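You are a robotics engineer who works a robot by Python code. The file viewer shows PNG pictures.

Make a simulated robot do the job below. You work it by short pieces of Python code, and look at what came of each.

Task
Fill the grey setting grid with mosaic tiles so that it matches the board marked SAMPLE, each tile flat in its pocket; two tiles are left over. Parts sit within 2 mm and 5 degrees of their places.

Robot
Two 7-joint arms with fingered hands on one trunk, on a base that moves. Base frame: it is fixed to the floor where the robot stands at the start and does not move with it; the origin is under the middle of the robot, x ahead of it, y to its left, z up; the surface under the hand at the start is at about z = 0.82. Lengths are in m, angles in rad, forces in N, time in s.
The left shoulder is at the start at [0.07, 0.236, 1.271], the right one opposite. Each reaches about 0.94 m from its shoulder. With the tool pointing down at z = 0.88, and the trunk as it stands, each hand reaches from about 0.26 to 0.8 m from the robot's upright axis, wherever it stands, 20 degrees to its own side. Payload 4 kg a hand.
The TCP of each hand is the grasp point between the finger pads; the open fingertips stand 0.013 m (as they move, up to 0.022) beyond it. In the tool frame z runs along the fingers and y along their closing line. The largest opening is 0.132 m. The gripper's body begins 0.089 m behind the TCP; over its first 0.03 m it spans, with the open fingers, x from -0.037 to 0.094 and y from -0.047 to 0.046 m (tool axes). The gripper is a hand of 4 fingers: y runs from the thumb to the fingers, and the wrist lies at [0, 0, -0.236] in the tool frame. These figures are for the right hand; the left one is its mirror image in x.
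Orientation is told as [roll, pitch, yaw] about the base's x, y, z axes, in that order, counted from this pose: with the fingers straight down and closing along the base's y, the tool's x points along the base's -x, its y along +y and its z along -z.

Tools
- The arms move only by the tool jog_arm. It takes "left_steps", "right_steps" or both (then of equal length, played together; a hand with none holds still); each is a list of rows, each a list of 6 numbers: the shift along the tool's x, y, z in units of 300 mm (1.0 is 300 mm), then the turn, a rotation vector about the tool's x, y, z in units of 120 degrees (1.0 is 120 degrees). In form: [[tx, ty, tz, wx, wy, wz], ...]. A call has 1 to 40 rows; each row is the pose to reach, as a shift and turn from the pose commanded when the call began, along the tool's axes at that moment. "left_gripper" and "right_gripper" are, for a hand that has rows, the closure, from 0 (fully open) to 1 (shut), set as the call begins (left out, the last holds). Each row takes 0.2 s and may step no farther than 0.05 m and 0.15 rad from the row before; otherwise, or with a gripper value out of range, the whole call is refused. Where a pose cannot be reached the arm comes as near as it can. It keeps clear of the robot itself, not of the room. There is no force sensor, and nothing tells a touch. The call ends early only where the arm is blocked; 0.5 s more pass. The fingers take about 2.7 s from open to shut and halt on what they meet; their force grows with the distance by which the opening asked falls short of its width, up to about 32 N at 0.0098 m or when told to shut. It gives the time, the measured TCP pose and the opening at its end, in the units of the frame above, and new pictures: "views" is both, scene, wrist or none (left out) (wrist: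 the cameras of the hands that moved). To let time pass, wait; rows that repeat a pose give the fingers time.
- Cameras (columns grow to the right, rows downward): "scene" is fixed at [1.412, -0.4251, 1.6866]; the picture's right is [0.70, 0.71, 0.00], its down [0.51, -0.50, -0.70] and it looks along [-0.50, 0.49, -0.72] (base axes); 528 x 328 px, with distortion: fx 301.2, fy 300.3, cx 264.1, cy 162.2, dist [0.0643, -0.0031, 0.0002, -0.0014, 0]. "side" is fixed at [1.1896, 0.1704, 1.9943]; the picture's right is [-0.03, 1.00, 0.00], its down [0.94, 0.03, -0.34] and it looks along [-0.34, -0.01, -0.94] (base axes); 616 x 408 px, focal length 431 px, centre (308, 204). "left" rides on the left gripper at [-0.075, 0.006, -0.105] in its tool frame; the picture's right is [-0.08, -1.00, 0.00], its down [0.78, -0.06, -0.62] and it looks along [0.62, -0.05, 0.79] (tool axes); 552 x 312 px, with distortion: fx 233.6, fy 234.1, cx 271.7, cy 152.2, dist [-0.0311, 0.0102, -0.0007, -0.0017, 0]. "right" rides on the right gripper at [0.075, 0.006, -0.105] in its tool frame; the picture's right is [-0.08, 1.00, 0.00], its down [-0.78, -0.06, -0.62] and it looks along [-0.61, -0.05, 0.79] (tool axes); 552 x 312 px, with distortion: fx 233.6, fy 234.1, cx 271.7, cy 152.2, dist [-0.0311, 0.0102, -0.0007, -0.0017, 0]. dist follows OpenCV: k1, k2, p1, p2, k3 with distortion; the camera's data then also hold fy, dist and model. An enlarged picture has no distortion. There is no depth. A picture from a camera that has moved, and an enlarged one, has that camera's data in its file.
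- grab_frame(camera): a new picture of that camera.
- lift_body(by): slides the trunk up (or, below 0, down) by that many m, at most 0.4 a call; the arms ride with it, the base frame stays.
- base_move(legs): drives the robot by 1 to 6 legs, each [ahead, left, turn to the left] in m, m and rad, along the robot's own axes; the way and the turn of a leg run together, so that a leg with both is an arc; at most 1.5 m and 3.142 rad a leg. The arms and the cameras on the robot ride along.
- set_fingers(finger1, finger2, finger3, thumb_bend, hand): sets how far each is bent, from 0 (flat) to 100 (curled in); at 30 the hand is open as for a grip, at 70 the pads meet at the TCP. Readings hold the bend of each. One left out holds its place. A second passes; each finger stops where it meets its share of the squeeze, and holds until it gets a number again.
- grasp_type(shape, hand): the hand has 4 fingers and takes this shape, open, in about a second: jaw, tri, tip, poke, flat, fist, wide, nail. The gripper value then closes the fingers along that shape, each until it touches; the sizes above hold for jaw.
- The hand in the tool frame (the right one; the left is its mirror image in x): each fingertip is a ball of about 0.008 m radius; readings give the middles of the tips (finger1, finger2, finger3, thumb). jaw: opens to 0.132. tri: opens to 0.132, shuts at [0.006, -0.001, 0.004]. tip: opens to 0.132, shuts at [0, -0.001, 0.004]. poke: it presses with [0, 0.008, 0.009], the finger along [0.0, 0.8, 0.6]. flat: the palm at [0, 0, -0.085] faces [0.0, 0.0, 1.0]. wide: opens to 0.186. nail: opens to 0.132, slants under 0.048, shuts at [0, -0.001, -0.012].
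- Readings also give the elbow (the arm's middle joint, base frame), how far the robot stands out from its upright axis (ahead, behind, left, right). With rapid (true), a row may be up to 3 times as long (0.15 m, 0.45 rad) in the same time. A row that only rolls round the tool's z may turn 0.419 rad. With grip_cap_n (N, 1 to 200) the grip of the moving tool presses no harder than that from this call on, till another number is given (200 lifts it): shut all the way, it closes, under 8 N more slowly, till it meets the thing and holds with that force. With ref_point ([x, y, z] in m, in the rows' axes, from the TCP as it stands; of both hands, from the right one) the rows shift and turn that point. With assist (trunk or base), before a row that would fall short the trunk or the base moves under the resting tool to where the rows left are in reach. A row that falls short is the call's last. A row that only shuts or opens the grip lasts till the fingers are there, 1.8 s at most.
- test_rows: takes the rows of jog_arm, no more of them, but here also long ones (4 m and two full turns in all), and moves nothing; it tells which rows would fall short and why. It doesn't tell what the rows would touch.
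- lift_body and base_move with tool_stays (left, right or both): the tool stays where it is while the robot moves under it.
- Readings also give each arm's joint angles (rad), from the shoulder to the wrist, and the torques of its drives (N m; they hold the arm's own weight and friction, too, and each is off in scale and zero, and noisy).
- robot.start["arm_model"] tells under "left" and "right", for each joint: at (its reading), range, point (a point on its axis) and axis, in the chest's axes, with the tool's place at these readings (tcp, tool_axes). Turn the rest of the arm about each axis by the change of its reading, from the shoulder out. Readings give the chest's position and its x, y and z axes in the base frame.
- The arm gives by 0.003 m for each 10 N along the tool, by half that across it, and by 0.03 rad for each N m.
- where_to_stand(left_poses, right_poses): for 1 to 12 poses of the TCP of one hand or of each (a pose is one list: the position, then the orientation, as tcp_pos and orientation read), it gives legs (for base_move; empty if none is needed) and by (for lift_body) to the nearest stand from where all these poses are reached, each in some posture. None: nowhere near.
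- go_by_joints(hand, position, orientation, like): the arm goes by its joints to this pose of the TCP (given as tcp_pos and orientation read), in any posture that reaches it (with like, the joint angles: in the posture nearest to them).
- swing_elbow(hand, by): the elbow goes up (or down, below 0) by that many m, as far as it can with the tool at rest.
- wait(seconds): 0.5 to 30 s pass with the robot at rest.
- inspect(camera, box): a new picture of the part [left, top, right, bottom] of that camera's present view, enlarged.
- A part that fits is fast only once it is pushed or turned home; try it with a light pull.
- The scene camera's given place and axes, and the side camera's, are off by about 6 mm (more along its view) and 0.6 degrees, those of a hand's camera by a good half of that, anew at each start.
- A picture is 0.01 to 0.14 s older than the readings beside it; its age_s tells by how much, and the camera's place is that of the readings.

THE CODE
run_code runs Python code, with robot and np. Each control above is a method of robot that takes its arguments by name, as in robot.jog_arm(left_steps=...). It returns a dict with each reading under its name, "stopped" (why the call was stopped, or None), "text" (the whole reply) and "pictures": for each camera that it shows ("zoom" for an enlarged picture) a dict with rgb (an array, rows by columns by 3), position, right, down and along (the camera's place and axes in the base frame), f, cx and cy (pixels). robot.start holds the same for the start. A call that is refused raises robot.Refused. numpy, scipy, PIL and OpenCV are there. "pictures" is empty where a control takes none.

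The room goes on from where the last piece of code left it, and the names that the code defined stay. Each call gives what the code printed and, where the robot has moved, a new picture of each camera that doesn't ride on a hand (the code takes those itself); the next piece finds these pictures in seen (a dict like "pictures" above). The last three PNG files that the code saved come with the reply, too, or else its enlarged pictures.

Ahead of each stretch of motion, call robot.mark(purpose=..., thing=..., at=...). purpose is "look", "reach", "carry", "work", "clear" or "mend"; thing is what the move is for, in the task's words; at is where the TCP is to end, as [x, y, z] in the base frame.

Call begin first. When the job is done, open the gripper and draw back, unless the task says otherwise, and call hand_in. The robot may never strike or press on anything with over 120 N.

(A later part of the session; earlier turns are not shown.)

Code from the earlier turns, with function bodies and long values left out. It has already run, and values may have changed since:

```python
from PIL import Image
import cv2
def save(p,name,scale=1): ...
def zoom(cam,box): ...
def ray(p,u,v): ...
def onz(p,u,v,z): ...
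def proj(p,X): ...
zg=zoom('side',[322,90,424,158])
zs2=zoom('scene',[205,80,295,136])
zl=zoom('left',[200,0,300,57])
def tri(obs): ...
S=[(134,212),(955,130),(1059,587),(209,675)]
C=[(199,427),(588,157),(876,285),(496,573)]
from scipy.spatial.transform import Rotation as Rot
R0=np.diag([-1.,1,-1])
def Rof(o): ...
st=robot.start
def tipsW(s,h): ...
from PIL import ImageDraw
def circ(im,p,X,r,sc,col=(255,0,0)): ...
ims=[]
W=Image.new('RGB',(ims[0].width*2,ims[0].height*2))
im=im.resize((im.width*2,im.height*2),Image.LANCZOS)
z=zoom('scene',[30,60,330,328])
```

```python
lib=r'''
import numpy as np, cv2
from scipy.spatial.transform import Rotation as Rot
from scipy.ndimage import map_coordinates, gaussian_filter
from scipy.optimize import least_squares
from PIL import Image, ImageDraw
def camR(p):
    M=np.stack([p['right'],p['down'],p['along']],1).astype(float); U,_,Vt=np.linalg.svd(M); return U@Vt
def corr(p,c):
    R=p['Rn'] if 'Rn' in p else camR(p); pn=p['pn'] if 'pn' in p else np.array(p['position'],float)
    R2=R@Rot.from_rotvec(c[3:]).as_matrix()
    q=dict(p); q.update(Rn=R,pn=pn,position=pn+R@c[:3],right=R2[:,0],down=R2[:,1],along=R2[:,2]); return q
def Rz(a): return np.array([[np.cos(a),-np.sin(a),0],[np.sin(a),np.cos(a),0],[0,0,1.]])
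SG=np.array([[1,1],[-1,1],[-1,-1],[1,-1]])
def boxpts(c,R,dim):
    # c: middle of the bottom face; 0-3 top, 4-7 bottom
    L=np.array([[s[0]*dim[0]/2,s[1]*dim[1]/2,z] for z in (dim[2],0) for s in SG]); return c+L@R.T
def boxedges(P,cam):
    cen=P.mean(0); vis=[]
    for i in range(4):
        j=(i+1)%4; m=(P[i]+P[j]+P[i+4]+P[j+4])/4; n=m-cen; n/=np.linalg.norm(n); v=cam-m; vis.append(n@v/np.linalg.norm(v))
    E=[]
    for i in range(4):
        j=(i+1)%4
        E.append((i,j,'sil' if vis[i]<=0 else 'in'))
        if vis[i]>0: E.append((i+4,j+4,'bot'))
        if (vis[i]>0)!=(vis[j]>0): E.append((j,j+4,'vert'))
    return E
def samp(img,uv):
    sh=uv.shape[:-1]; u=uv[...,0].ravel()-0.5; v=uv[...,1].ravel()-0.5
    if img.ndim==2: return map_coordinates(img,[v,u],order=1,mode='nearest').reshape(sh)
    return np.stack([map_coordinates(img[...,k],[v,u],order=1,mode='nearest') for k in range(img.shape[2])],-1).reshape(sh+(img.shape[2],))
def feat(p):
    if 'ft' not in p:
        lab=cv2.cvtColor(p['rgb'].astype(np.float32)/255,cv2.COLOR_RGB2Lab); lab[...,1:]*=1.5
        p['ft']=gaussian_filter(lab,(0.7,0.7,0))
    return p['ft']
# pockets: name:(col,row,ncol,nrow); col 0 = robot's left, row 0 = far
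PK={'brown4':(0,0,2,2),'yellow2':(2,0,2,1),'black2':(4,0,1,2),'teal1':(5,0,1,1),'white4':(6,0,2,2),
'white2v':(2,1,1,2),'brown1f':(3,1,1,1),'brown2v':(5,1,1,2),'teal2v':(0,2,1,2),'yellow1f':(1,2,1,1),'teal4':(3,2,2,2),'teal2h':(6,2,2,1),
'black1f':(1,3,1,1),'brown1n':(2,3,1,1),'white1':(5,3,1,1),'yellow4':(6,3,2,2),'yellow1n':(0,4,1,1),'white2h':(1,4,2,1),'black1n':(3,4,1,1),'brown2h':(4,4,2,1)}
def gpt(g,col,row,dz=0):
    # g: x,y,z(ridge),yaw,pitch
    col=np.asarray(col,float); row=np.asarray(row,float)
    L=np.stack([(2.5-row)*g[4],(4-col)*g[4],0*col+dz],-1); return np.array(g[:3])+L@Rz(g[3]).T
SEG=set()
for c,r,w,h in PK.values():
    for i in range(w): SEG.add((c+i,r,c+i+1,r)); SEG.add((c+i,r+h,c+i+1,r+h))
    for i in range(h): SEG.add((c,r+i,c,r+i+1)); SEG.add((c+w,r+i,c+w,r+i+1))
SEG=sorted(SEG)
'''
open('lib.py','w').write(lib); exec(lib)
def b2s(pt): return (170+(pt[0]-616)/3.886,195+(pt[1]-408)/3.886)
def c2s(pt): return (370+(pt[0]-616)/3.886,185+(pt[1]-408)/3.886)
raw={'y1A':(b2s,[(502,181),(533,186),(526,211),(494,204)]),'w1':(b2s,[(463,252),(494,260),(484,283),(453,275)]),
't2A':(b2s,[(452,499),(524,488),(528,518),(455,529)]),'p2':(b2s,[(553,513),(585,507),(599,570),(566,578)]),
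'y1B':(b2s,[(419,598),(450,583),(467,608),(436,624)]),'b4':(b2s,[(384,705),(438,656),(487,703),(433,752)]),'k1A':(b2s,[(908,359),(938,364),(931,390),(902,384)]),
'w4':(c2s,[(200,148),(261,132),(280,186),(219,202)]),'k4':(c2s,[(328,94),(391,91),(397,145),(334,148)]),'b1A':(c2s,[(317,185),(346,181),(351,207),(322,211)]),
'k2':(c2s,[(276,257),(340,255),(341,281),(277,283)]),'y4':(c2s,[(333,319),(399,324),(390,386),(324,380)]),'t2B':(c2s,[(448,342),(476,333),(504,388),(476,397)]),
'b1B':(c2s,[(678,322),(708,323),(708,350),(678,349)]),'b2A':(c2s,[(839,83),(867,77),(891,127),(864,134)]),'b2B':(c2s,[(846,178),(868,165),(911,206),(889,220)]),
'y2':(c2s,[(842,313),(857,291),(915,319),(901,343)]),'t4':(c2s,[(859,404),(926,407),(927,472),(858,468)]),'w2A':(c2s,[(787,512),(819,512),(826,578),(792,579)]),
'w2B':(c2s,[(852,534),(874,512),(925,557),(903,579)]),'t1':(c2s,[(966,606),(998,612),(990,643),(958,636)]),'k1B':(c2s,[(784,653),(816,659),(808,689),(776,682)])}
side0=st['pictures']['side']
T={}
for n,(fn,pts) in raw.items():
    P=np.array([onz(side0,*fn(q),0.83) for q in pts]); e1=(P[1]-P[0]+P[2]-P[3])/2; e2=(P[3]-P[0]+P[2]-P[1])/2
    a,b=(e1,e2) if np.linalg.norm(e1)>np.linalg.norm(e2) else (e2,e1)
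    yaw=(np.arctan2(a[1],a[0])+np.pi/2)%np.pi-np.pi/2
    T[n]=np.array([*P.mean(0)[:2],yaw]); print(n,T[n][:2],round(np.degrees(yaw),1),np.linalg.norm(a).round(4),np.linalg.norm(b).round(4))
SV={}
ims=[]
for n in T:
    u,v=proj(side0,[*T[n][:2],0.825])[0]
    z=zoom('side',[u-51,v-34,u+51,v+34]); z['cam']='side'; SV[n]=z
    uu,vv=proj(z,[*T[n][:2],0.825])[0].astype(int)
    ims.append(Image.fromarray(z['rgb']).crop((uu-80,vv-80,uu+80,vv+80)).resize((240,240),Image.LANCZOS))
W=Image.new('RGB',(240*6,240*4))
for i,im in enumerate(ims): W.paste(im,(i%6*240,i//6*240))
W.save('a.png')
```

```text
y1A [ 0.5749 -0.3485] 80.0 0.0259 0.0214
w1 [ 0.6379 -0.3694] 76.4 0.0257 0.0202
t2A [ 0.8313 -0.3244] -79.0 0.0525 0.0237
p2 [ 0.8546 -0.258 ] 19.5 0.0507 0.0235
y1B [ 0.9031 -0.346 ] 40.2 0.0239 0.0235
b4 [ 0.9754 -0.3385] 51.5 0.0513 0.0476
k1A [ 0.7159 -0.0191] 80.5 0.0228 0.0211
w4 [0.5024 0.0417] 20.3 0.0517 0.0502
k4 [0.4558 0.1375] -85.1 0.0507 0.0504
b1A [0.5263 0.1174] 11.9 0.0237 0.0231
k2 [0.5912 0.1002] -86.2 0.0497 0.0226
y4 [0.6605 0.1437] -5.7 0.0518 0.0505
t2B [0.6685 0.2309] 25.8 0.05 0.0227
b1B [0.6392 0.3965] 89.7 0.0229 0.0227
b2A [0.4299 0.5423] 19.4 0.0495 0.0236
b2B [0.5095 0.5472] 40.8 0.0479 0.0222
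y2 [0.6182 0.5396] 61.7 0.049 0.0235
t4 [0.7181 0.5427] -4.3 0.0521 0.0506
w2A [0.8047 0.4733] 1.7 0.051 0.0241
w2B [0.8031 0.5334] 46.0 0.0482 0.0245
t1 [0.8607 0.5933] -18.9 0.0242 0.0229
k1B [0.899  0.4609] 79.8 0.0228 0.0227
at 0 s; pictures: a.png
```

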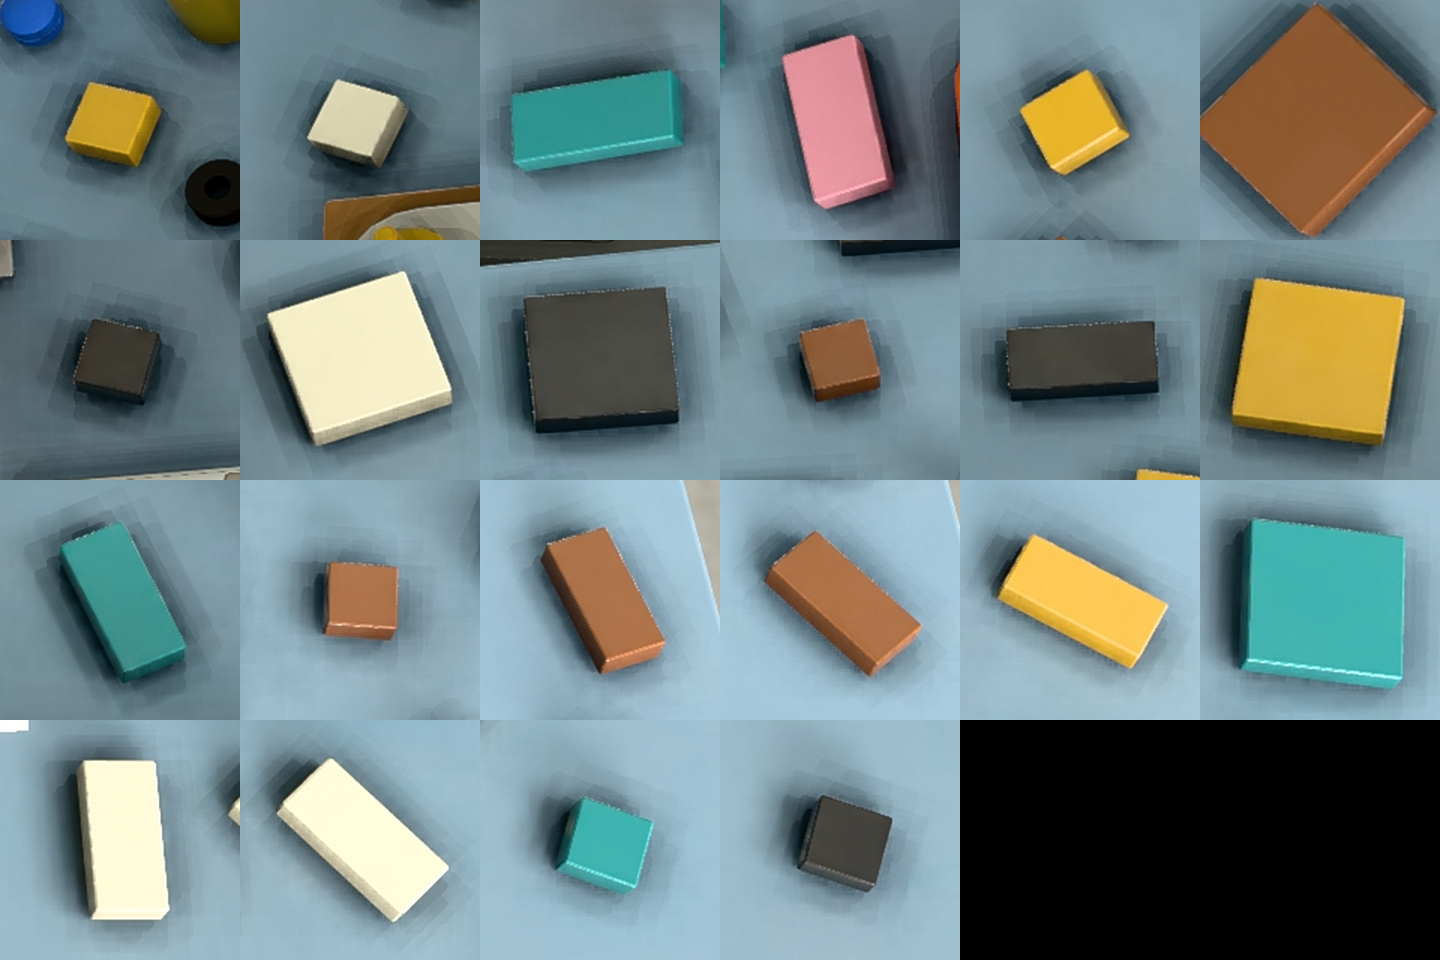

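```python
lib2=r'''
def dims(n,S):
    a,b,h=S  # small, large, thick
    k=n[1]
    return np.array({'1':[a,a,h],'2':[b,a,h],'4':[b,b,h]}[k])
def edge_obs(p,A,B,rng,nseg=4,t0=0.12,t1=0.88,mask=None,minmag=2.0,sign=None,inside=None):
    # A,B 2D ends; returns points on strongest edge near the line
    F=feat(p); d=B-A; L=np.linalg.norm(d)
    if L<5: return []
    d=d/L; n=np.array([-d[1],d[0]]); H,Wd=F.shape[:2]
    if inside is not None and n@((A+B)/2-inside)<0: n=-n
    nseg=int(max(1,min(nseg,L*(t1-t0)/7))); out=[]
    s=np.arange(-rng-1,rng+1.01,0.25)
    for k in range(nseg):
        ts=t0+(t1-t0)*(k+np.linspace(0.05,0.95,9))/nseg
        C=A+np.outer(ts*L,d); uv=C[:,None,:]+s[None,:,None]*n
        if uv[...,0].min()<1 or uv[...,1].min()<1 or uv[...,0].max()>Wd-1 or uv[...,1].max()>H-1: continue
        if mask is not None and samp(mask,uv).max()>0.3: continue
        pr=samp(F,uv).mean(0); g=(pr[4:]-pr[:-4]); ss=s[2:-2]
        m=np.linalg.norm(g,axis=1) if sign is None else g@sign
        mw=m*np.exp(-0.5*(ss/(1.2*rng))**2)
        i=int(np.argmax(mw))
        while 0<i<len(m)-1 and (m[i+1]>m[i] or m[i-1]>m[i]): i=i+1 if m[i+1]>m[i] else i-1
        if i<=0 or i>=len(m)-1 or m[i]<minmag: continue
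        den=m[i-1]-2*m[i]+m[i+1]; o=ss[i]+(0.25*0.5*(m[i-1]-m[i+1])/den if den<0 else 0)
        out.append((C.mean(0)+o*n,m[i],n))
    return out
def box_obs(p,P,rng,kinds=('sil','bot','vert'),mask=None,nseg=4):
    q=proj(p,P); O=[]
    for i,j,k in boxedges(P,np.array(p['position'])):
        if k not in kinds: continue
        for uv,m,n in edge_obs(p,q[i],q[j],rng,nseg=nseg,mask=mask,inside=q.mean(0)): O.append((i,j,uv[0],uv[1],m))
    return np.array(O).reshape(-1,5)
def line_res(A,B,uv):
    d=B-A; d=d/np.linalg.norm(d,axis=1)[:,None]; r=uv-A; return d[:,0]*r[:,1]-d[:,1]*r[:,0]
def box_res(p,P,O):
    q=proj(p,P); return line_res(q[O[:,0].astype(int)],q[O[:,1].astype(int)],O[:,2:4])
def draw_box(im,p,P,sc,col=(255,0,0),O=None):
    d=ImageDraw.Draw(im); q=proj(p,P)*sc
    for i,j,k in boxedges(P,np.array(p['position'])): d.line([tuple(q[i]),tuple(q[j])],fill=col)
    if O is not None:
        for o in O: d.ellipse([o[2]*sc-2,o[3]*sc-2,o[2]*sc+2,o[3]*sc+2],outline=(0,255,0))
def draw_grid(im,p,g,sc,col=(255,0,0)):
    d=ImageDraw.Draw(im)
    for s in SEG:
        X=gpt(g,[s[0],s[2]],[s[1],s[3]])
        if ((X-p['position'])@p['along']).min()<0.02: continue
        q=proj(p,X)*sc; d.line([tuple(q[0]),tuple(q[1])],fill=col)
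def big(p,sc):
    im=Image.fromarray(p['rgb']); return im.resize((int(im.width*sc),int(im.height*sc)),Image.BICUBIC)
def sheet(ims,nc,name):
    w=max(i.width for i in ims); h=max(i.height for i in ims); W=Image.new('RGB',(w*nc,h*((len(ims)+nc-1)//nc)))
    for i,im in enumerate(ims): W.paste(im,(i%nc*w,i//nc*h))
    W.save(name)
def tileP(n,t,z,S): return boxpts(np.array([t[0],t[1],z]),Rz(t[2]),dims(n,S))
'''
open('lib2.py','w').write(lib2); exec(lib2)
S=np.array([0.023,0.050,0.010]); ZT=0.82
def fit_tile(p,n,t,z,S,rngs=(8,4,2.5),mask=None):
    t=np.array(t,float)
    for r in rngs:
        O=box_obs(p,tileP(n,t,z,S),r,mask=mask)
        if len(O)<5: return t,O,99
        f=least_squares(lambda x:box_res(p,tileP(n,x,z,S),O),t,loss='soft_l1',f_scale=0.5,x_scale=[1e-3,1e-3,0.03]); t=f.x
    return t,O,np.sqrt(np.mean(f.fun**2))
ims=[]
for n in T:
    T[n],O,e=fit_tile(SV[n],n,T[n],ZT,S,rngs=(7,5,3,2.5))
    im=big(SV[n],2); draw_box(im,SV[n],tileP(n,T[n],ZT,S),2,O=O)
    uu,vv=(proj(SV[n],[*T[n][:2],0.825])[0]*2).astype(int); ims.append(im.crop((uu-150,vv-150,uu+150,vv+150)))
    print(n,T[n][:2],np.degrees(T[n][2]).round(1),len(O),round(e,2))
sheet(ims,6,'a.png')
```

```text
y1A [ 0.5762 -0.3505] 77.1 18 0.57
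w1 [ 0.6392 -0.3702] 73.8 18 0.5
t2A [ 0.831  -0.3253] -78.8 18 0.47
p2 [ 0.8551 -0.2584] 20.7 18 0.28
y1B [ 0.9036 -0.3476] 36.0 18 0.41
b4 [ 0.9753 -0.3402] 52.1 18 0.82
k1A [ 0.7165 -0.0201] 78.9 17 1.24
w4 [0.5015 0.0414] 21.7 18 0.66
k4 [0.4557 0.1372] -83.2 18 0.76
b1A [0.5264 0.1169] 14.9 18 1.0
k2 [0.5916 0.1005] -84.0 18 0.73
y4 [0.6606 0.143 ] -6.4 18 0.4
t2B [0.6688 0.2316] 23.1 16 0.85
b1B [0.6394 0.3967] 83.5 16 1.28
b2A [0.4301 0.5431] 19.3 18 1.02
b2B [0.5106 0.5475] 43.3 18 0.95
y2 [0.6186 0.54  ] 60.2 18 0.5
t4 [0.7187 0.543 ] -6.0 17 0.57
w2A [0.8042 0.4737] 1.3 18 0.41
w2B [0.8027 0.5341] 44.7 18 0.49
t1 [0.8622 0.5942] -20.1 18 0.58
k1B [0.8996 0.4623] 71.5 18 0.7
at 0 s; pictures: a.png
```

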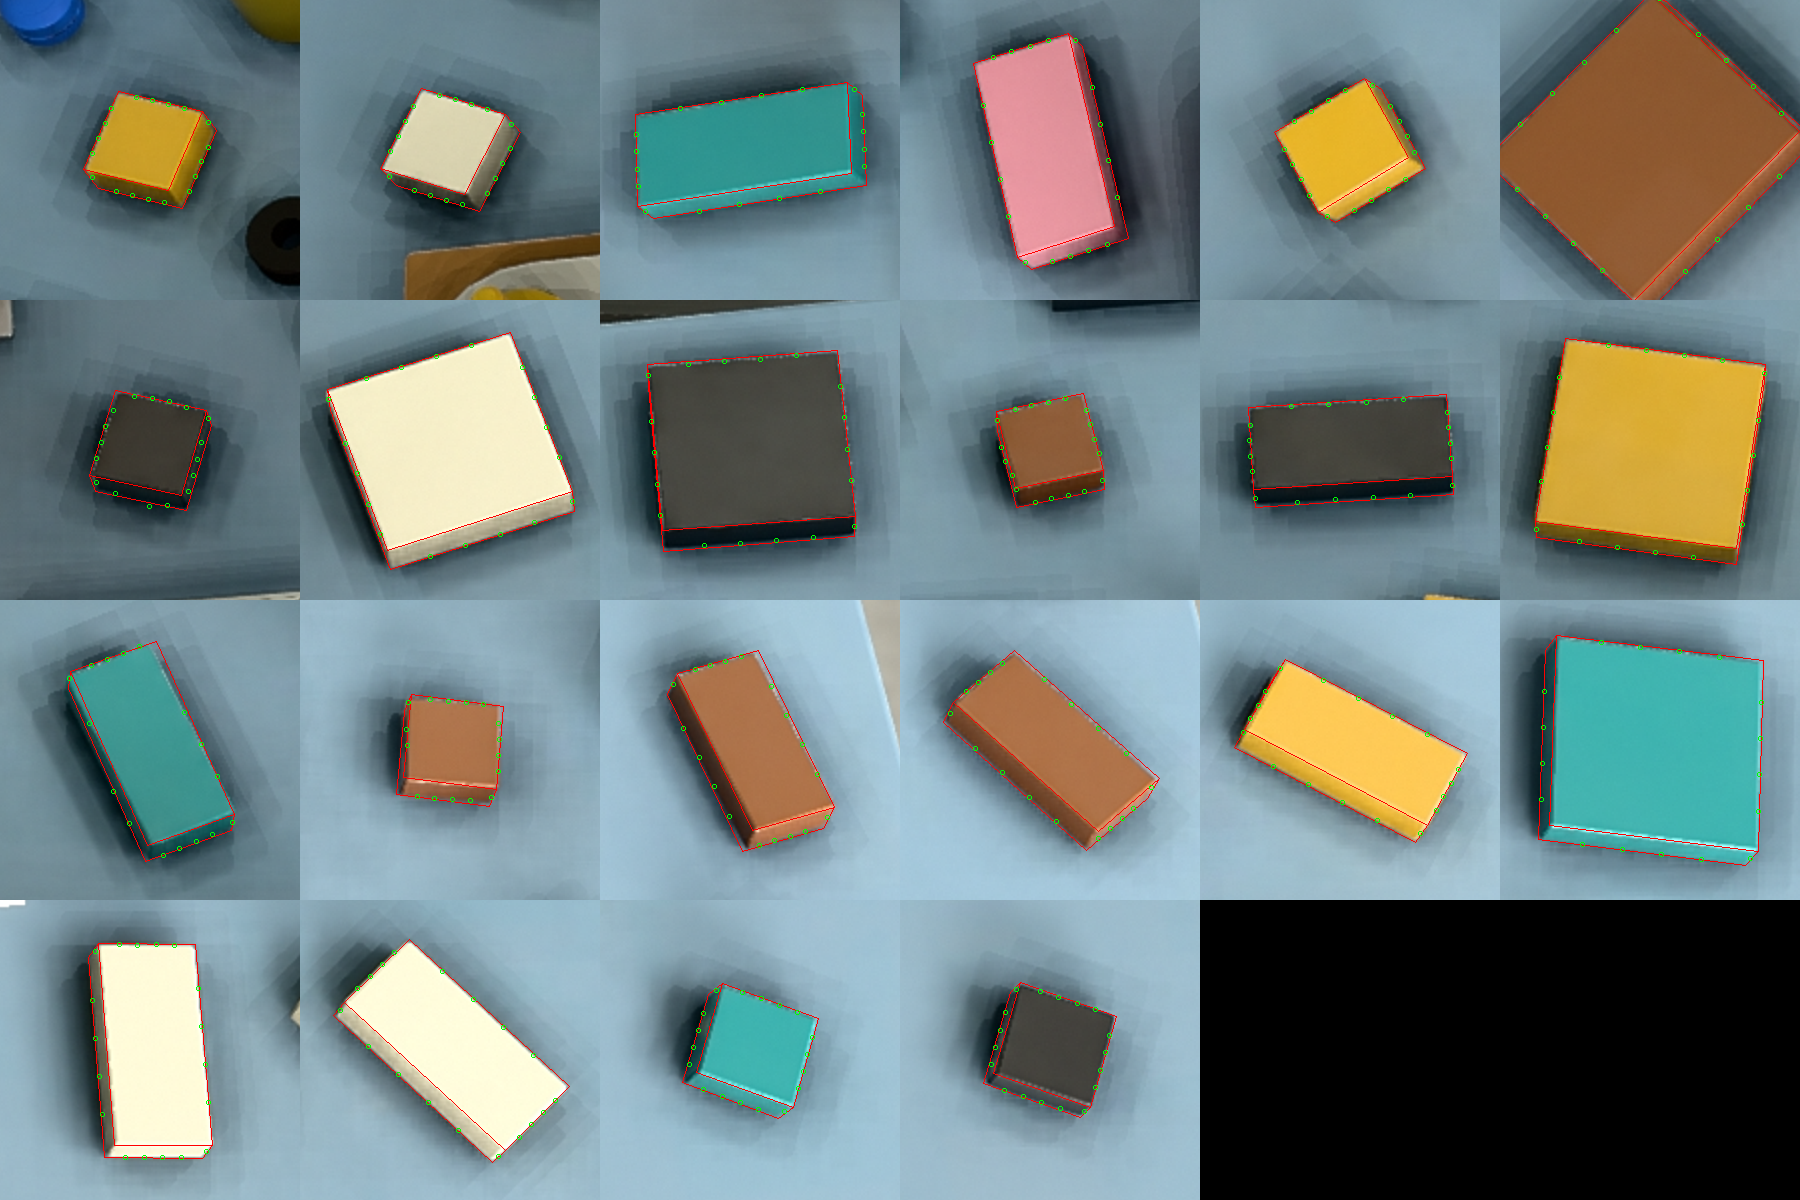

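```python
P0=st['pictures']
def s2s(pt): return (180+(pt[0]-528)/2.448,194+(pt[1]-328)/2.448)
pts={'scene':{k:s2s(v) for k,v in dict(b2A=(659,63),b2B=(688,78),y2=(723,101),t4=(763,122),t1=(839,144),k1B=(813,184),w2A=(775,157),w2B=(795,144),k4=(514,150),w4=(486,185),b1A=(528,173),k2=(544,194),y4=(589,202),k1A=(533,266),y1A=(292,329),w1=(302,363),t2A=(402,431),p2=(455,411),y1B=(417,478),b4=(454,514)).items()},
'right':{k:(v[0]/2,v[1]/2) for k,v in dict(w4=(643,194),k4=(777,128),b1A=(733,217),k2=(703,283),y4=(738,337),t1=(1072,435),w2B=(1051,407),y1A=(228,299)).items()},
'left':{k:(v[0]/2,v[1]/2) for k,v in dict(b2A=(319,55),k4=(906,64)).items()},
'side':{n:tuple(proj(side0,[*T[n][:2],0.83])[0]) for n in T}}
G=np.array([0.4935,0.343,0.83,np.radians(8.7),0.027])
gp={'side':[((8,5),zg,(134/2,212/2)),((0,5),zg,(955/2,130/2)),((0,0),zg,(1059/2,587/2)),((8,0),zg,(209/2,675/2))],
'scene':[((8,5),zs2,(199/2.3,427/2.3)),((0,5),zs2,(588/2.3,157/2.3)),((0,0),zs2,(876/2.3,285/2.3)),((8,0),zs2,(496/2.3,573/2.3))],
'left':[((0,5),zl,(435/2.2,603/2.2)),((3,5),zl,(1107/2.2,538/2.2)),((1,3),zl,(607/2.2,45/2.2)),((3,4),zl,(1106/2.2,282/2.2))]}
names=list(T); cams=['side','scene','left','right']
SIG={'side':[.006,.006,.012,.0105,.0105,.0105],'scene':[.006,.006,.012,.0105,.0105,.0105],'left':[.0033]*3+[.006]*3,'right':[.0033]*3+[.006]*3}
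def unpack(x):
    C={c:x[6*i:6*i+6] for i,c in enumerate(cams)}; z=x[24]; g=x[25:30]; t={n:x[30+2*i:32+2*i] for i,n in enumerate(names)}; return C,z,g,t
def res(x):
    C,z,g,t=unpack(x); r=[]
    for c in cams:
        r+=list(C[c]/SIG[c]); p=corr(P0[c],C[c])
        for n,uv in pts[c].items(): r+=list((proj(p,[*t[n],z+0.01])[0]-uv)/(0.15 if c=='side' else 0.5))
        for cr,zz,uv in gp.get(c,[]): r+=list((proj(corr(zz,C[c]),gpt(g,*cr))[0]-uv)/1.5)
    return np.array(r)
x0=np.r_[np.zeros(24),0.82,G,np.concatenate([T[n][:2] for n in names])]
f=least_squares(res,x0,loss='soft_l1',x_scale=1e-3); C,z,g,t=unpack(f.x); print(C,z,g,np.abs(f.fun).max(),f.cost)
ims=[];TV=[]
for c in cams:
    for h in (['left','right'] if c in('side','scene') else [c]):
        for k in (0,3):
            X=tipsW(st,h)[k]; p=corr(P0[c],C[c]); u,v=proj(p,X)[0]
            hw={'side':51,'scene':44}.get(c,46); hh={'side':34,'scene':27.3}.get(c,26)
            Hh,Ww=P0[c]['rgb'].shape[:2]
            zz=zoom(c,[max(0,u-hw),max(0,v-hh),u+hw,v+hh]); zz['cam']=c; q=corr(zz,C[c]); im=big(zz,2); circ(im,q,X,0.008,2)
            uu,vv=(proj(q,X)[0]*2).astype(int); ims.append(im.crop((uu-200,vv-200,uu+200,vv+200))); TV.append((zz,X,h,k))
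sheet(ims,4,'a.png')
```

```text
{'side': array([-0.0077, -0.0033,  0.0193,  0.0027,  0.0122, -0.0028]), 'scene': array([ 0.0314, -0.0157, -0.0392, -0.0141,  0.0715, -0.0044]), 'left': array([-0.0001, -0.0002, -0.0018,  0.0014, -0.0001,  0.0018]), 'right': array([-0.0005, -0.0029,  0.0016,  0.0042, -0.0036, -0.0036])} 0.8202467544375054 [0.4881 0.349  0.8297 0.1545 0.0269] 113.32759205362015 534.6709709178241
at 0 s; pictures: a.png
```

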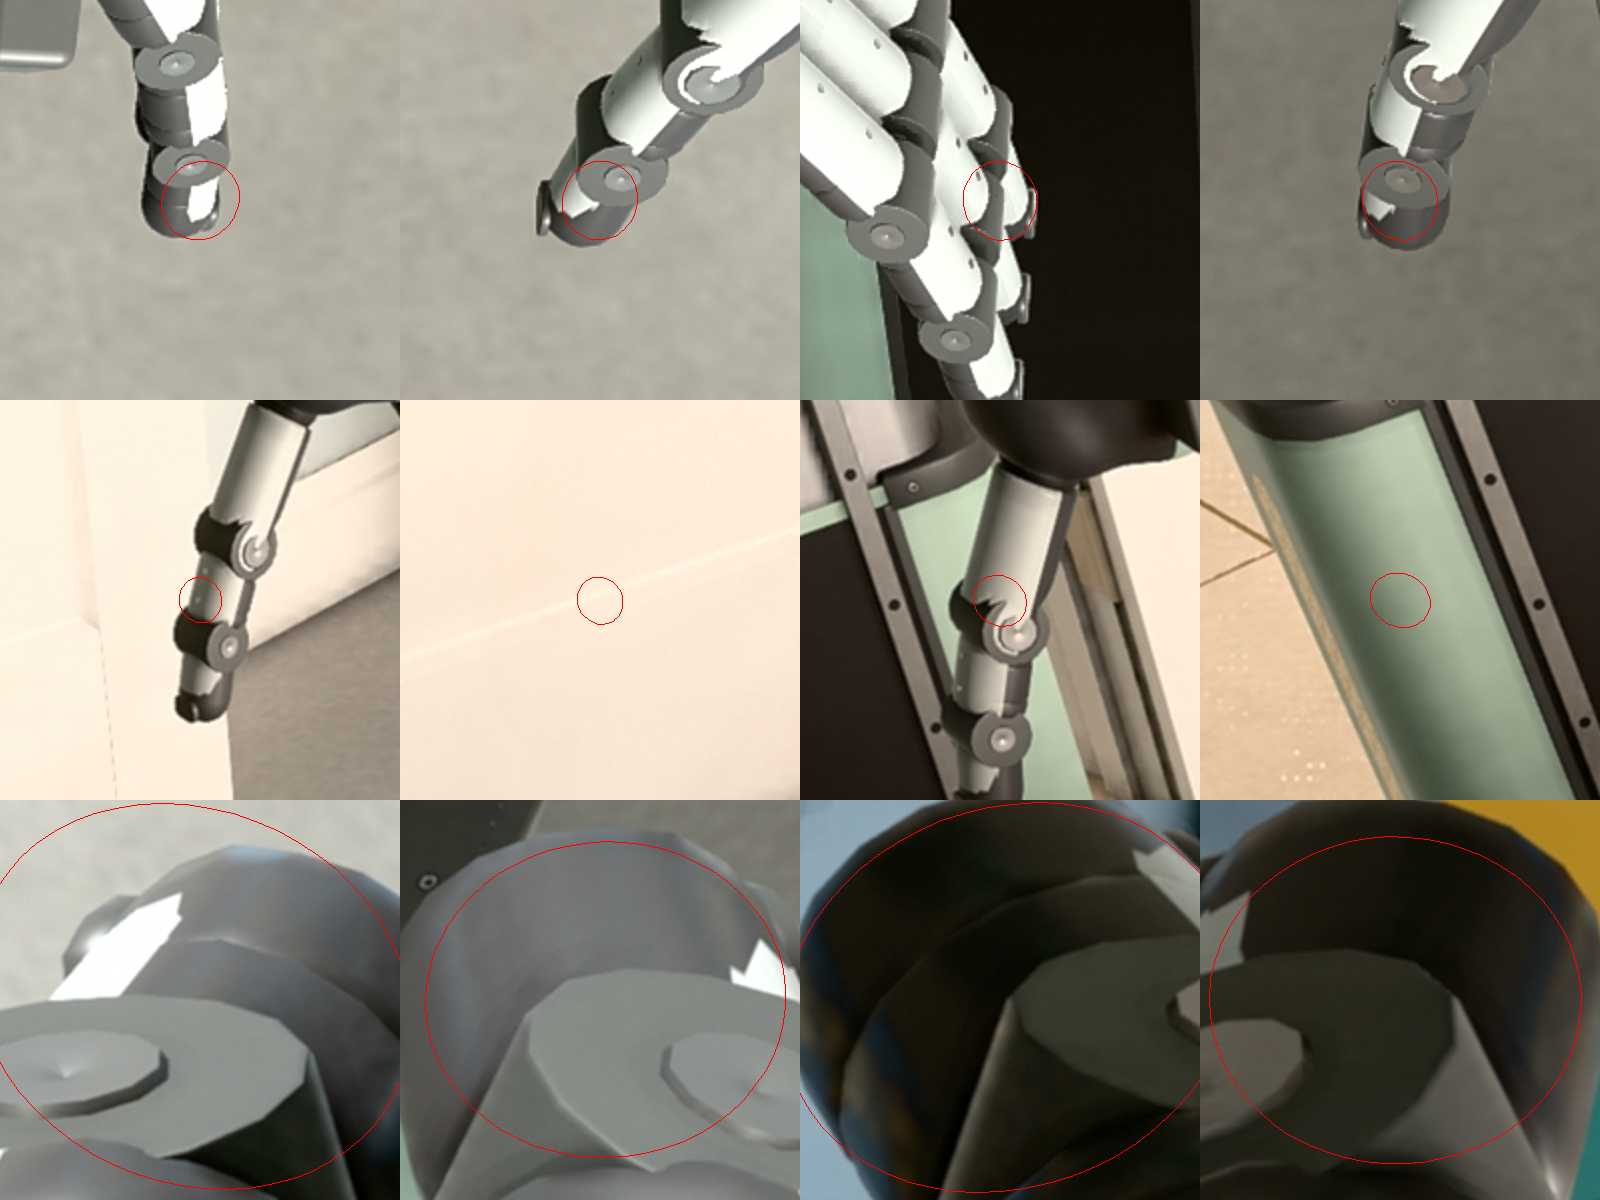

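```python
zsc=zoom('scene',[30,60,330,328]); print(zsc['f'],zsc['cx'],zsc['cy'])
pts['scene']={k:(v[0]/2,v[1]/2) for k,v in dict(b2A=(659,63),b2B=(688,78),y2=(723,101),t4=(763,122),t1=(839,144),k1B=(813,184),w2A=(775,157),w2B=(795,144),k4=(514,150),w4=(486,185),b1A=(528,173),k2=(544,194),y4=(589,202),k1A=(533,266),y1A=(292,329),w1=(302,363),t2A=(402,431),p2=(455,411),y1B=(417,478),b4=(454,514)).items()}
P0=dict(st['pictures']); P0['scene']=zsc
f=least_squares(res,x0,loss='soft_l1',x_scale=1e-3); C,z,g,t=unpack(f.x); print(C,z,g,np.abs(f.fun).max(),f.cost)
P0=dict(st['pictures'])
ims=[];TV=[]
for c in cams:
    for h in (['left','right'] if c in('side','scene') else [c]):
        for k in (0,3):
            X=tipsW(st,h)[k]; p=corr(P0[c],C[c]); u,v=proj(p,X)[0]
            hw={'side':51,'scene':44}.get(c,80); hh={'side':34,'scene':27.3}.get(c,45)
            zz=zoom(c,[max(0,u-hw),max(0,v-hh),u+hw,v+hh]); zz['cam']=c; q=corr(zz,C[c]); im=big(zz,2); circ(im,q,X,0.008,2)
            uu,vv=(proj(q,X)[0]*2).astype(int); ims.append(im.crop((uu-200,vv-200,uu+200,vv+200))); TV.append((zz,X,h,k,uu,vv))
sheet(ims,4,'a.png')
```

```text
374.0 328.2 126.0
{'side': array([ 0.0032,  0.0004,  0.0169,  0.0049,  0.0047, -0.005 ]), 'scene': array([-0.0035,  0.0023, -0.0058,  0.0011,  0.0025, -0.0146]), 'left': array([-0.0001,  0.0001, -0.0027,  0.0014,  0.0005,  0.0006]), 'right': array([ 0.    , -0.0013,  0.0001,  0.0035, -0.0038, -0.0052])} 0.8215411451245385 [0.4885 0.3491 0.8308 0.1565 0.0269] 3.301629490896327 20.408174250672474
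at 0 s; pictures: a.png
```

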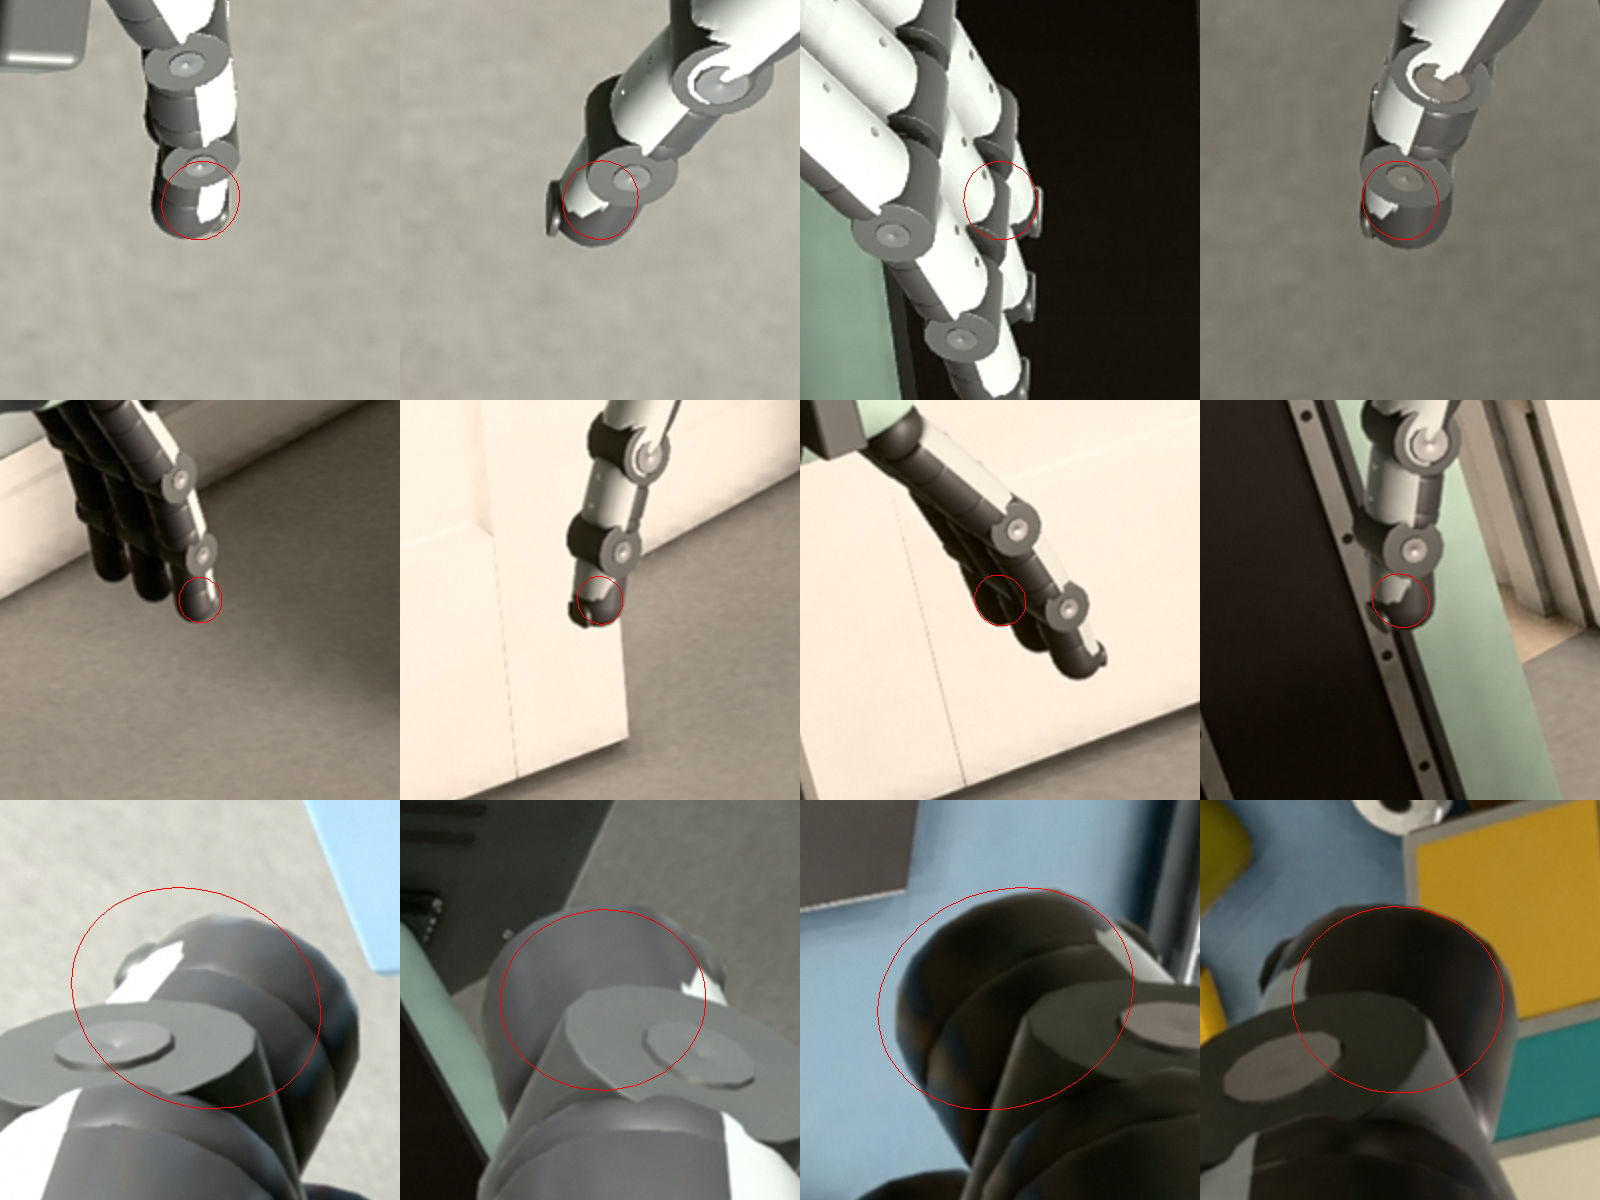

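```python
tipobs={0:[(152,205),(160,225),(178,237),(195,238)],1:[(175,241),(196,247),(220,238),(636-400,218)],3:[(185,243),(210,249),(235,238),(250,212)],
4:[(177,207),(185,219),(198,223),(212,216)],5:[(195,227),(210,225),(221,212)],7:[(196,230),(215,228),(232,210)],
8:[(215,115),(265,118),(310,142),(345,185),(359,230)],9:[(83,180),(100,143),(135,115),(185,106),(240,107),(280,122)],
10:[(96,205),(110,165),(150,125),(205,97),(255,89)],11:[(130,120),(165,106),(215,104),(265,122),(300,155)]}
def ball_res(p,X,r,uv):
    o=np.array(p['position']); return np.array([np.linalg.norm(np.cross(X-o,ray(p,*q)))-r for q in uv])
TIPO=[(TV[i][0],TV[i][1],TV[i][3],(np.array(v)-200+[TV[i][4],TV[i][5]])/2) for i,v in tipobs.items()]
P0=dict(st['pictures']); P0['scene']=zsc
def res2(x):
    r=list(res(x[:-2])); C,z,g,t=unpack(x[:-2]); rr=x[-2:]
    for zz,X,k,uv in TIPO: r+=list(ball_res(corr(zz,C[zz['cam']]),X,rr[int(k==3)],uv)/(0.0008 if zz['cam'] in('side','scene') else 0.0005))
    r+=[(rr[0]-0.008)/0.0003,(rr[1]-0.009)/0.0005]
    return np.array(r)
f=least_squares(res2,np.r_[f.x,0.008,0.009],loss='soft_l1',x_scale=1e-3); C,z,g,t=unpack(f.x); print(C,z,g,f.x[-2:],f.cost)
cov=np.linalg.inv(f.jac.T@f.jac); print(np.sqrt(np.diag(cov))[:30])
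P0=dict(st['pictures'])
ZT=z; G=g.copy()
for n in names: T[n][:2]=t[n]; T[n][2]+=G[3]-np.radians(8.8)
for n in names:
    T[n],O,e=fit_tile(corr(SV[n],C['side']),n,T[n],ZT,S*[0.985,0.995,1],rngs=(4,3,2.5)); print(n,T[n][:2],np.degrees(T[n][2]).round(1),round(e,2))
zr=zoom('right',[440,15,540,72]); zr['cam']='right'; im=big(zr,2.2); draw_grid(im,corr(zr,C['right']),G,2.2); im.save('a.png')
im=big(zs2,2.3); draw_grid(im,corr(zs2,C['scene']),G,2.3); im.save('b.png')
```

```text
{'side': array([ 0.0003,  0.0011,  0.0112,  0.004 ,  0.0068, -0.0035]), 'scene': array([-0.0058,  0.0049, -0.01  ,  0.0018,  0.0052, -0.0137]), 'left': array([-0.0009, -0.0008, -0.0059, -0.0022, -0.002 ,  0.0016]), 'right': array([-0.0007, -0.0026,  0.0012,  0.0009, -0.0028, -0.0034])} 0.8208123668030457 [0.4895 0.3502 0.8302 0.1541 0.0271] [0.008  0.0094] 26.55625131844824
[0.0036 0.0035 0.0018 0.0029 0.0027 0.0013 0.0035 0.0034 0.0026 0.0026 0.0026 0.0016 0.0007 0.0007 0.0007 0.0034 0.003  0.0025 0.0005 0.0006 0.0006 0.0032
 0.0014 0.0017 0.001  0.0008 0.0006 0.0012 0.0031 0.0001]
y1A [ 0.5757 -0.3364] 77.4 0.53
w1 [ 0.6382 -0.3557] 74.1 0.48
t2A [ 0.828  -0.3109] -78.7 0.73
p2 [ 0.8515 -0.245 ] 20.8 0.45
y1B [ 0.8998 -0.3327] 36.0 0.37
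b4 [ 0.9706 -0.3252] 52.8 1.28
k1A [ 0.7134 -0.0098] 77.7 1.06
w4 [0.4996 0.0506] 21.6 0.8
k4 [0.4535 0.1456] -83.3 0.85
b1A [0.5239 0.1256] 15.5 0.89
k2 [0.5888 0.1094] -83.8 0.69
y4 [0.6572 0.1516] -6.3 0.5
t2B [0.6651 0.2392] 25.0 0.66
b1B [0.6351 0.4036] 84.3 1.18
b2A [0.4257 0.5494] 19.8 0.89
b2B [0.506  0.5538] 43.4 0.84
y2 [0.6137 0.5463] 60.3 0.39
t4 [0.7134 0.5492] -5.9 0.59
w2A [0.7987 0.4801] 1.4 0.38
w2B [0.797  0.5402] 44.7 0.41
t1 [0.856  0.6001] -19.8 0.41
k1B [0.8937 0.4687] 72.0 0.53
at 0 s; pictures: a.png, b.png
```

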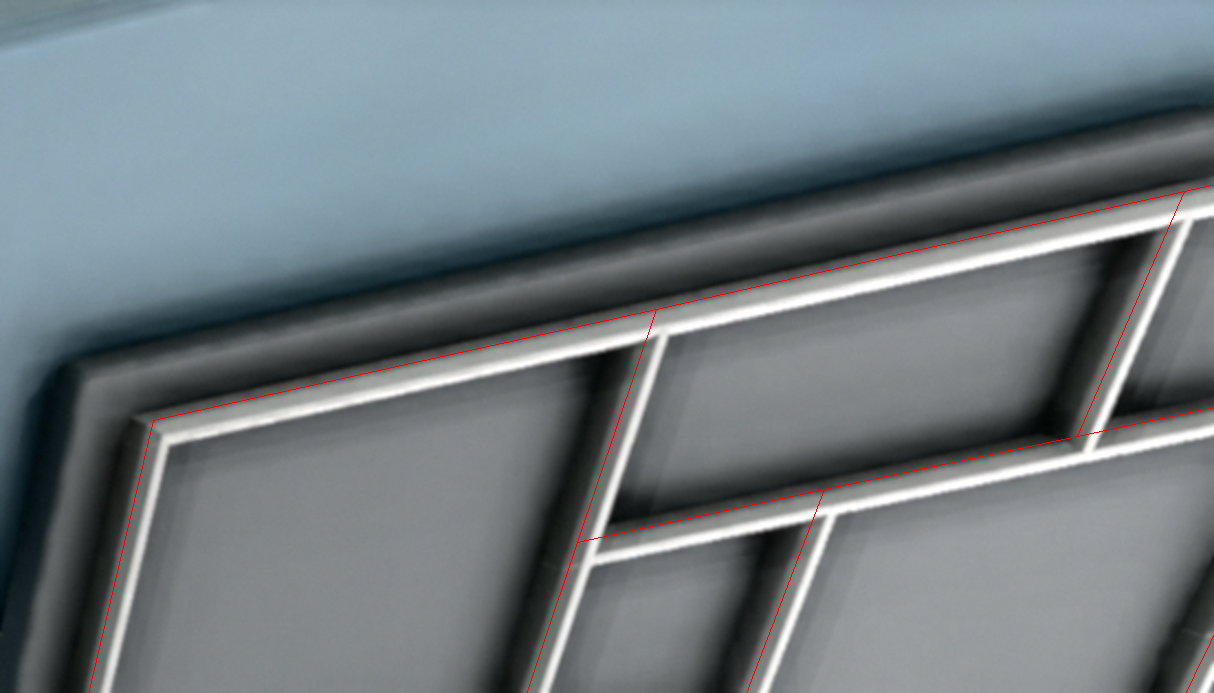

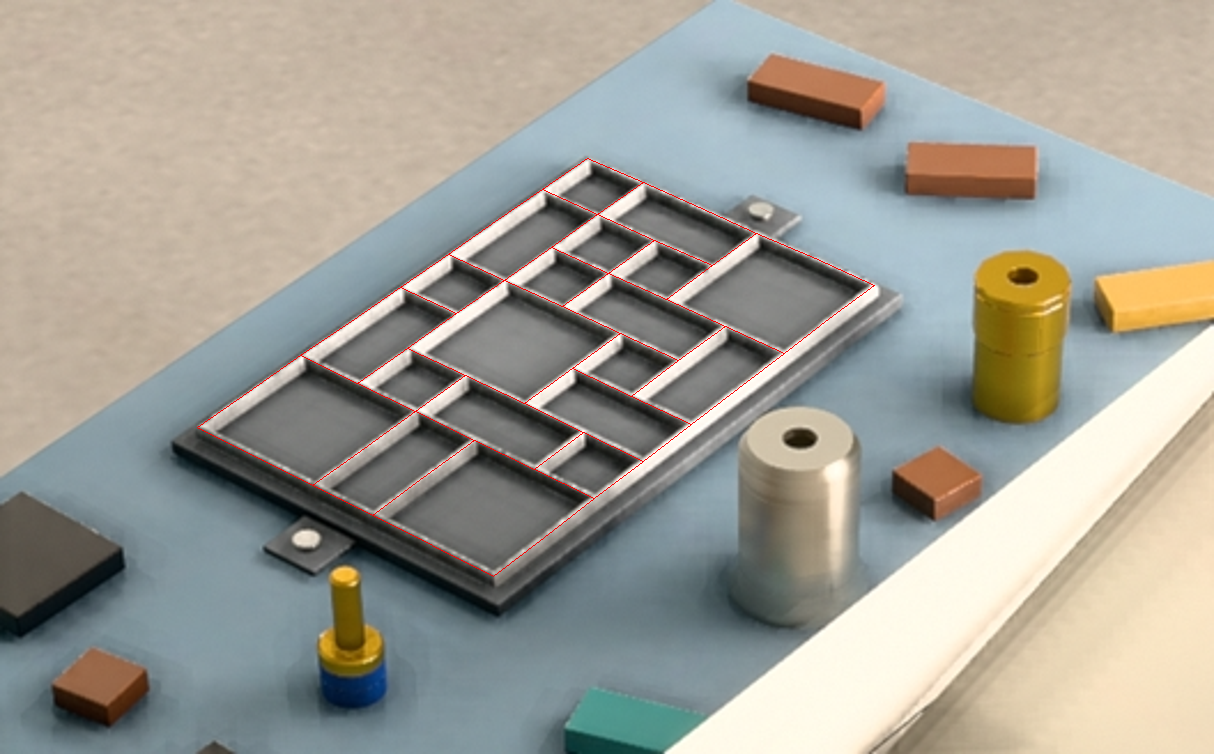

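```python
sideC=corr(side0,C['side']); sceneC=corr(zsc,C['scene'])
def T2(s,c): 
    X,r=tri([(sideC,*s),(sceneC,c[0]/2,c[1]/2)]); return X,r
print('instr top L',T2(c2s((764,495)),(786,67)))
print('instr top R',T2(c2s((30,557)),(552,268)))
print('instr foot L',onz(sideC,*c2s((647,423)),0.825),'R',onz(sideC,*c2s((93,470)),0.825))
print('sample top R',T2(b2s((601,181)),(341,273)),'L',T2(b2s((935,130)),(483,154)))
print('steel',T2(c2s((609,305)),(656,129)),'brass',T2(c2s((784,289)),(697,99)),'cart',T2(c2s((414,234)),(573,153)))
print('brassR',T2(b2s((541,113)),(287,282)),'spindle',T2(b2s((236,462)),(293,453)),'spout',T2(b2s((295,424)),(277,453)),T2(b2s((302,257)),(218,397)))
print('steelR',T2(b2s((627,690)),(548,414)),'post',T2(b2s((616,283)),(400,279)),T2(b2s((489,322)),(345,345)),T2(b2s((779,290)),(464,258)))
for q in [b2s((273,124)),c2s((891,27)),c2s((1079,735))]: print('corner',onz(sideC,*q,ZT))
lc=corr(P0['left'],C['left'])
for q in [(583,245),(818,185),(800,135),(590,150),(640,300),(770,272)]: print('base',onz(lc,q[0]/2,q[1]/2,0.25),onz(lc,q[0]/2,q[1]/2,0.3))
# ortho map
def ortho(p,x0,x1,y0,y1,z,res):
    xs=np.arange(x1,x0,-res); ys=np.arange(y1,y0,-res); X,Y=np.meshgrid(xs,ys,indexing='ij')
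    uv=proj(p,np.c_[X.ravel(),Y.ravel(),np.full(X.size,z)]).reshape(*X.shape,2)
    return samp(p['rgb'].astype(np.float32),uv).astype(np.uint8),uv
x0_,x1_,y0_,y1_=0.2,1.1,-0.6,0.7; acc=None
for bx in [[50,70,200,170],[190,70,340,170],[330,70,480,170],[50,160,200,260],[190,160,340,260],[330,160,480,260],[50,240,200,340],[190,240,340,340],[350,200,500,300]]:
    zz=corr(zoom('side',bx),C['side']); o,uv=ortho(zz,x0_,x1_,y0_,y1_,ZT+0.005,0.0008)
    m=(uv[...,0]>1)&(uv[...,0]<615)&(uv[...,1]>1)&(uv[...,1]<407)
    if acc is None: acc=np.zeros_like(o)
    acc[m]=o[m]
im=Image.fromarray(acc); d=ImageDraw.Draw(im)
def mp(x,y): return ((y1_-y)/0.0008,(x1_-x)/0.0008)
for x in np.arange(0.2,1.11,0.1): d.line([mp(x,y0_),mp(x,y1_)],fill=(255,255,255)); d.text(mp(x,y1_),'%.1f'%x,fill=(255,0,0))
for y in np.arange(-0.6,0.71,0.1): d.line([mp(x0_,y),mp(x1_,y)],fill=(255,255,255)); d.text(mp(x1_,y),'%.1f'%y,fill=(255,0,0))
for n in T: d.text(mp(*T[n][:2]),n,fill=(255,0,0))
im.save('a.png'); MAP=im
save(zoom('right',[40,0,300,147]),'b.png',2)
```

```text
instr top L (array([0.8542, 0.3892, 1.0835]), array([0.0007, 0.0007]))
instr top R (array([ 0.8596, -0.0582,  0.9697]), array([0.0128, 0.0128]))
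instr foot L [0.7053 0.3675 0.825 ] R [ 0.7572 -0.0428  0.825 ]
sample top R (array([ 0.5909, -0.2474,  0.8944]), array([0.0034, 0.0034])) L (array([0.5883, 0.009 , 0.9717]), array([0.0001, 0.0001]))
steel (array([0.6362, 0.3325, 0.8809]), array([0., 0.])) brass (array([0.6139, 0.4633, 0.8728]), array([0.0004, 0.0004])) cart (array([0.5762, 0.1886, 0.8695]), array([0.0003, 0.0003]))
brassR (array([ 0.5241, -0.3084,  0.87  ]), array([0.0001, 0.0001])) spindle (array([ 0.8417, -0.4305,  0.943 ]), array([0.0054, 0.0054])) spout (array([ 0.7834, -0.4403,  0.8744]), array([0.001, 0.001])) (array([ 0.6553, -0.4604,  0.8753]), array([0.001, 0.001]))
steelR (array([ 0.9678, -0.176 ,  0.8833]), array([0.0006, 0.0006])) post (array([ 0.6961, -0.2067,  0.9374]), array([0.0002, 0.0002])) (array([ 0.7101, -0.3072,  0.8959]), array([0.0003, 0.0003])) (array([ 0.6786, -0.1041,  0.8928]), array([0.002, 0.002]))
corner [ 0.5126 -0.5394  0.8208]
corner [0.3432 0.5783 0.8208]
corner [0.9302 0.6666 0.8208]
base [-0.0514  0.2681  0.25  ] [-0.0219  0.2753  0.3   ]
base [ 0.1355 -0.2165  0.25  ] [ 0.155  -0.1834  0.3   ]
base [ 0.2352 -0.1339  0.25  ] [ 0.2493 -0.1052  0.3   ]
base [0.1705 0.2821 0.25  ] [0.1882 0.2885 0.3   ]
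base [-0.1998  0.1037  0.25  ] [-0.1623  0.1197  0.3   ]
base [-0.0912 -0.1962  0.25  ] [-0.0596 -0.1641  0.3   ]
at 0 s; pictures: a.png, b.png
```

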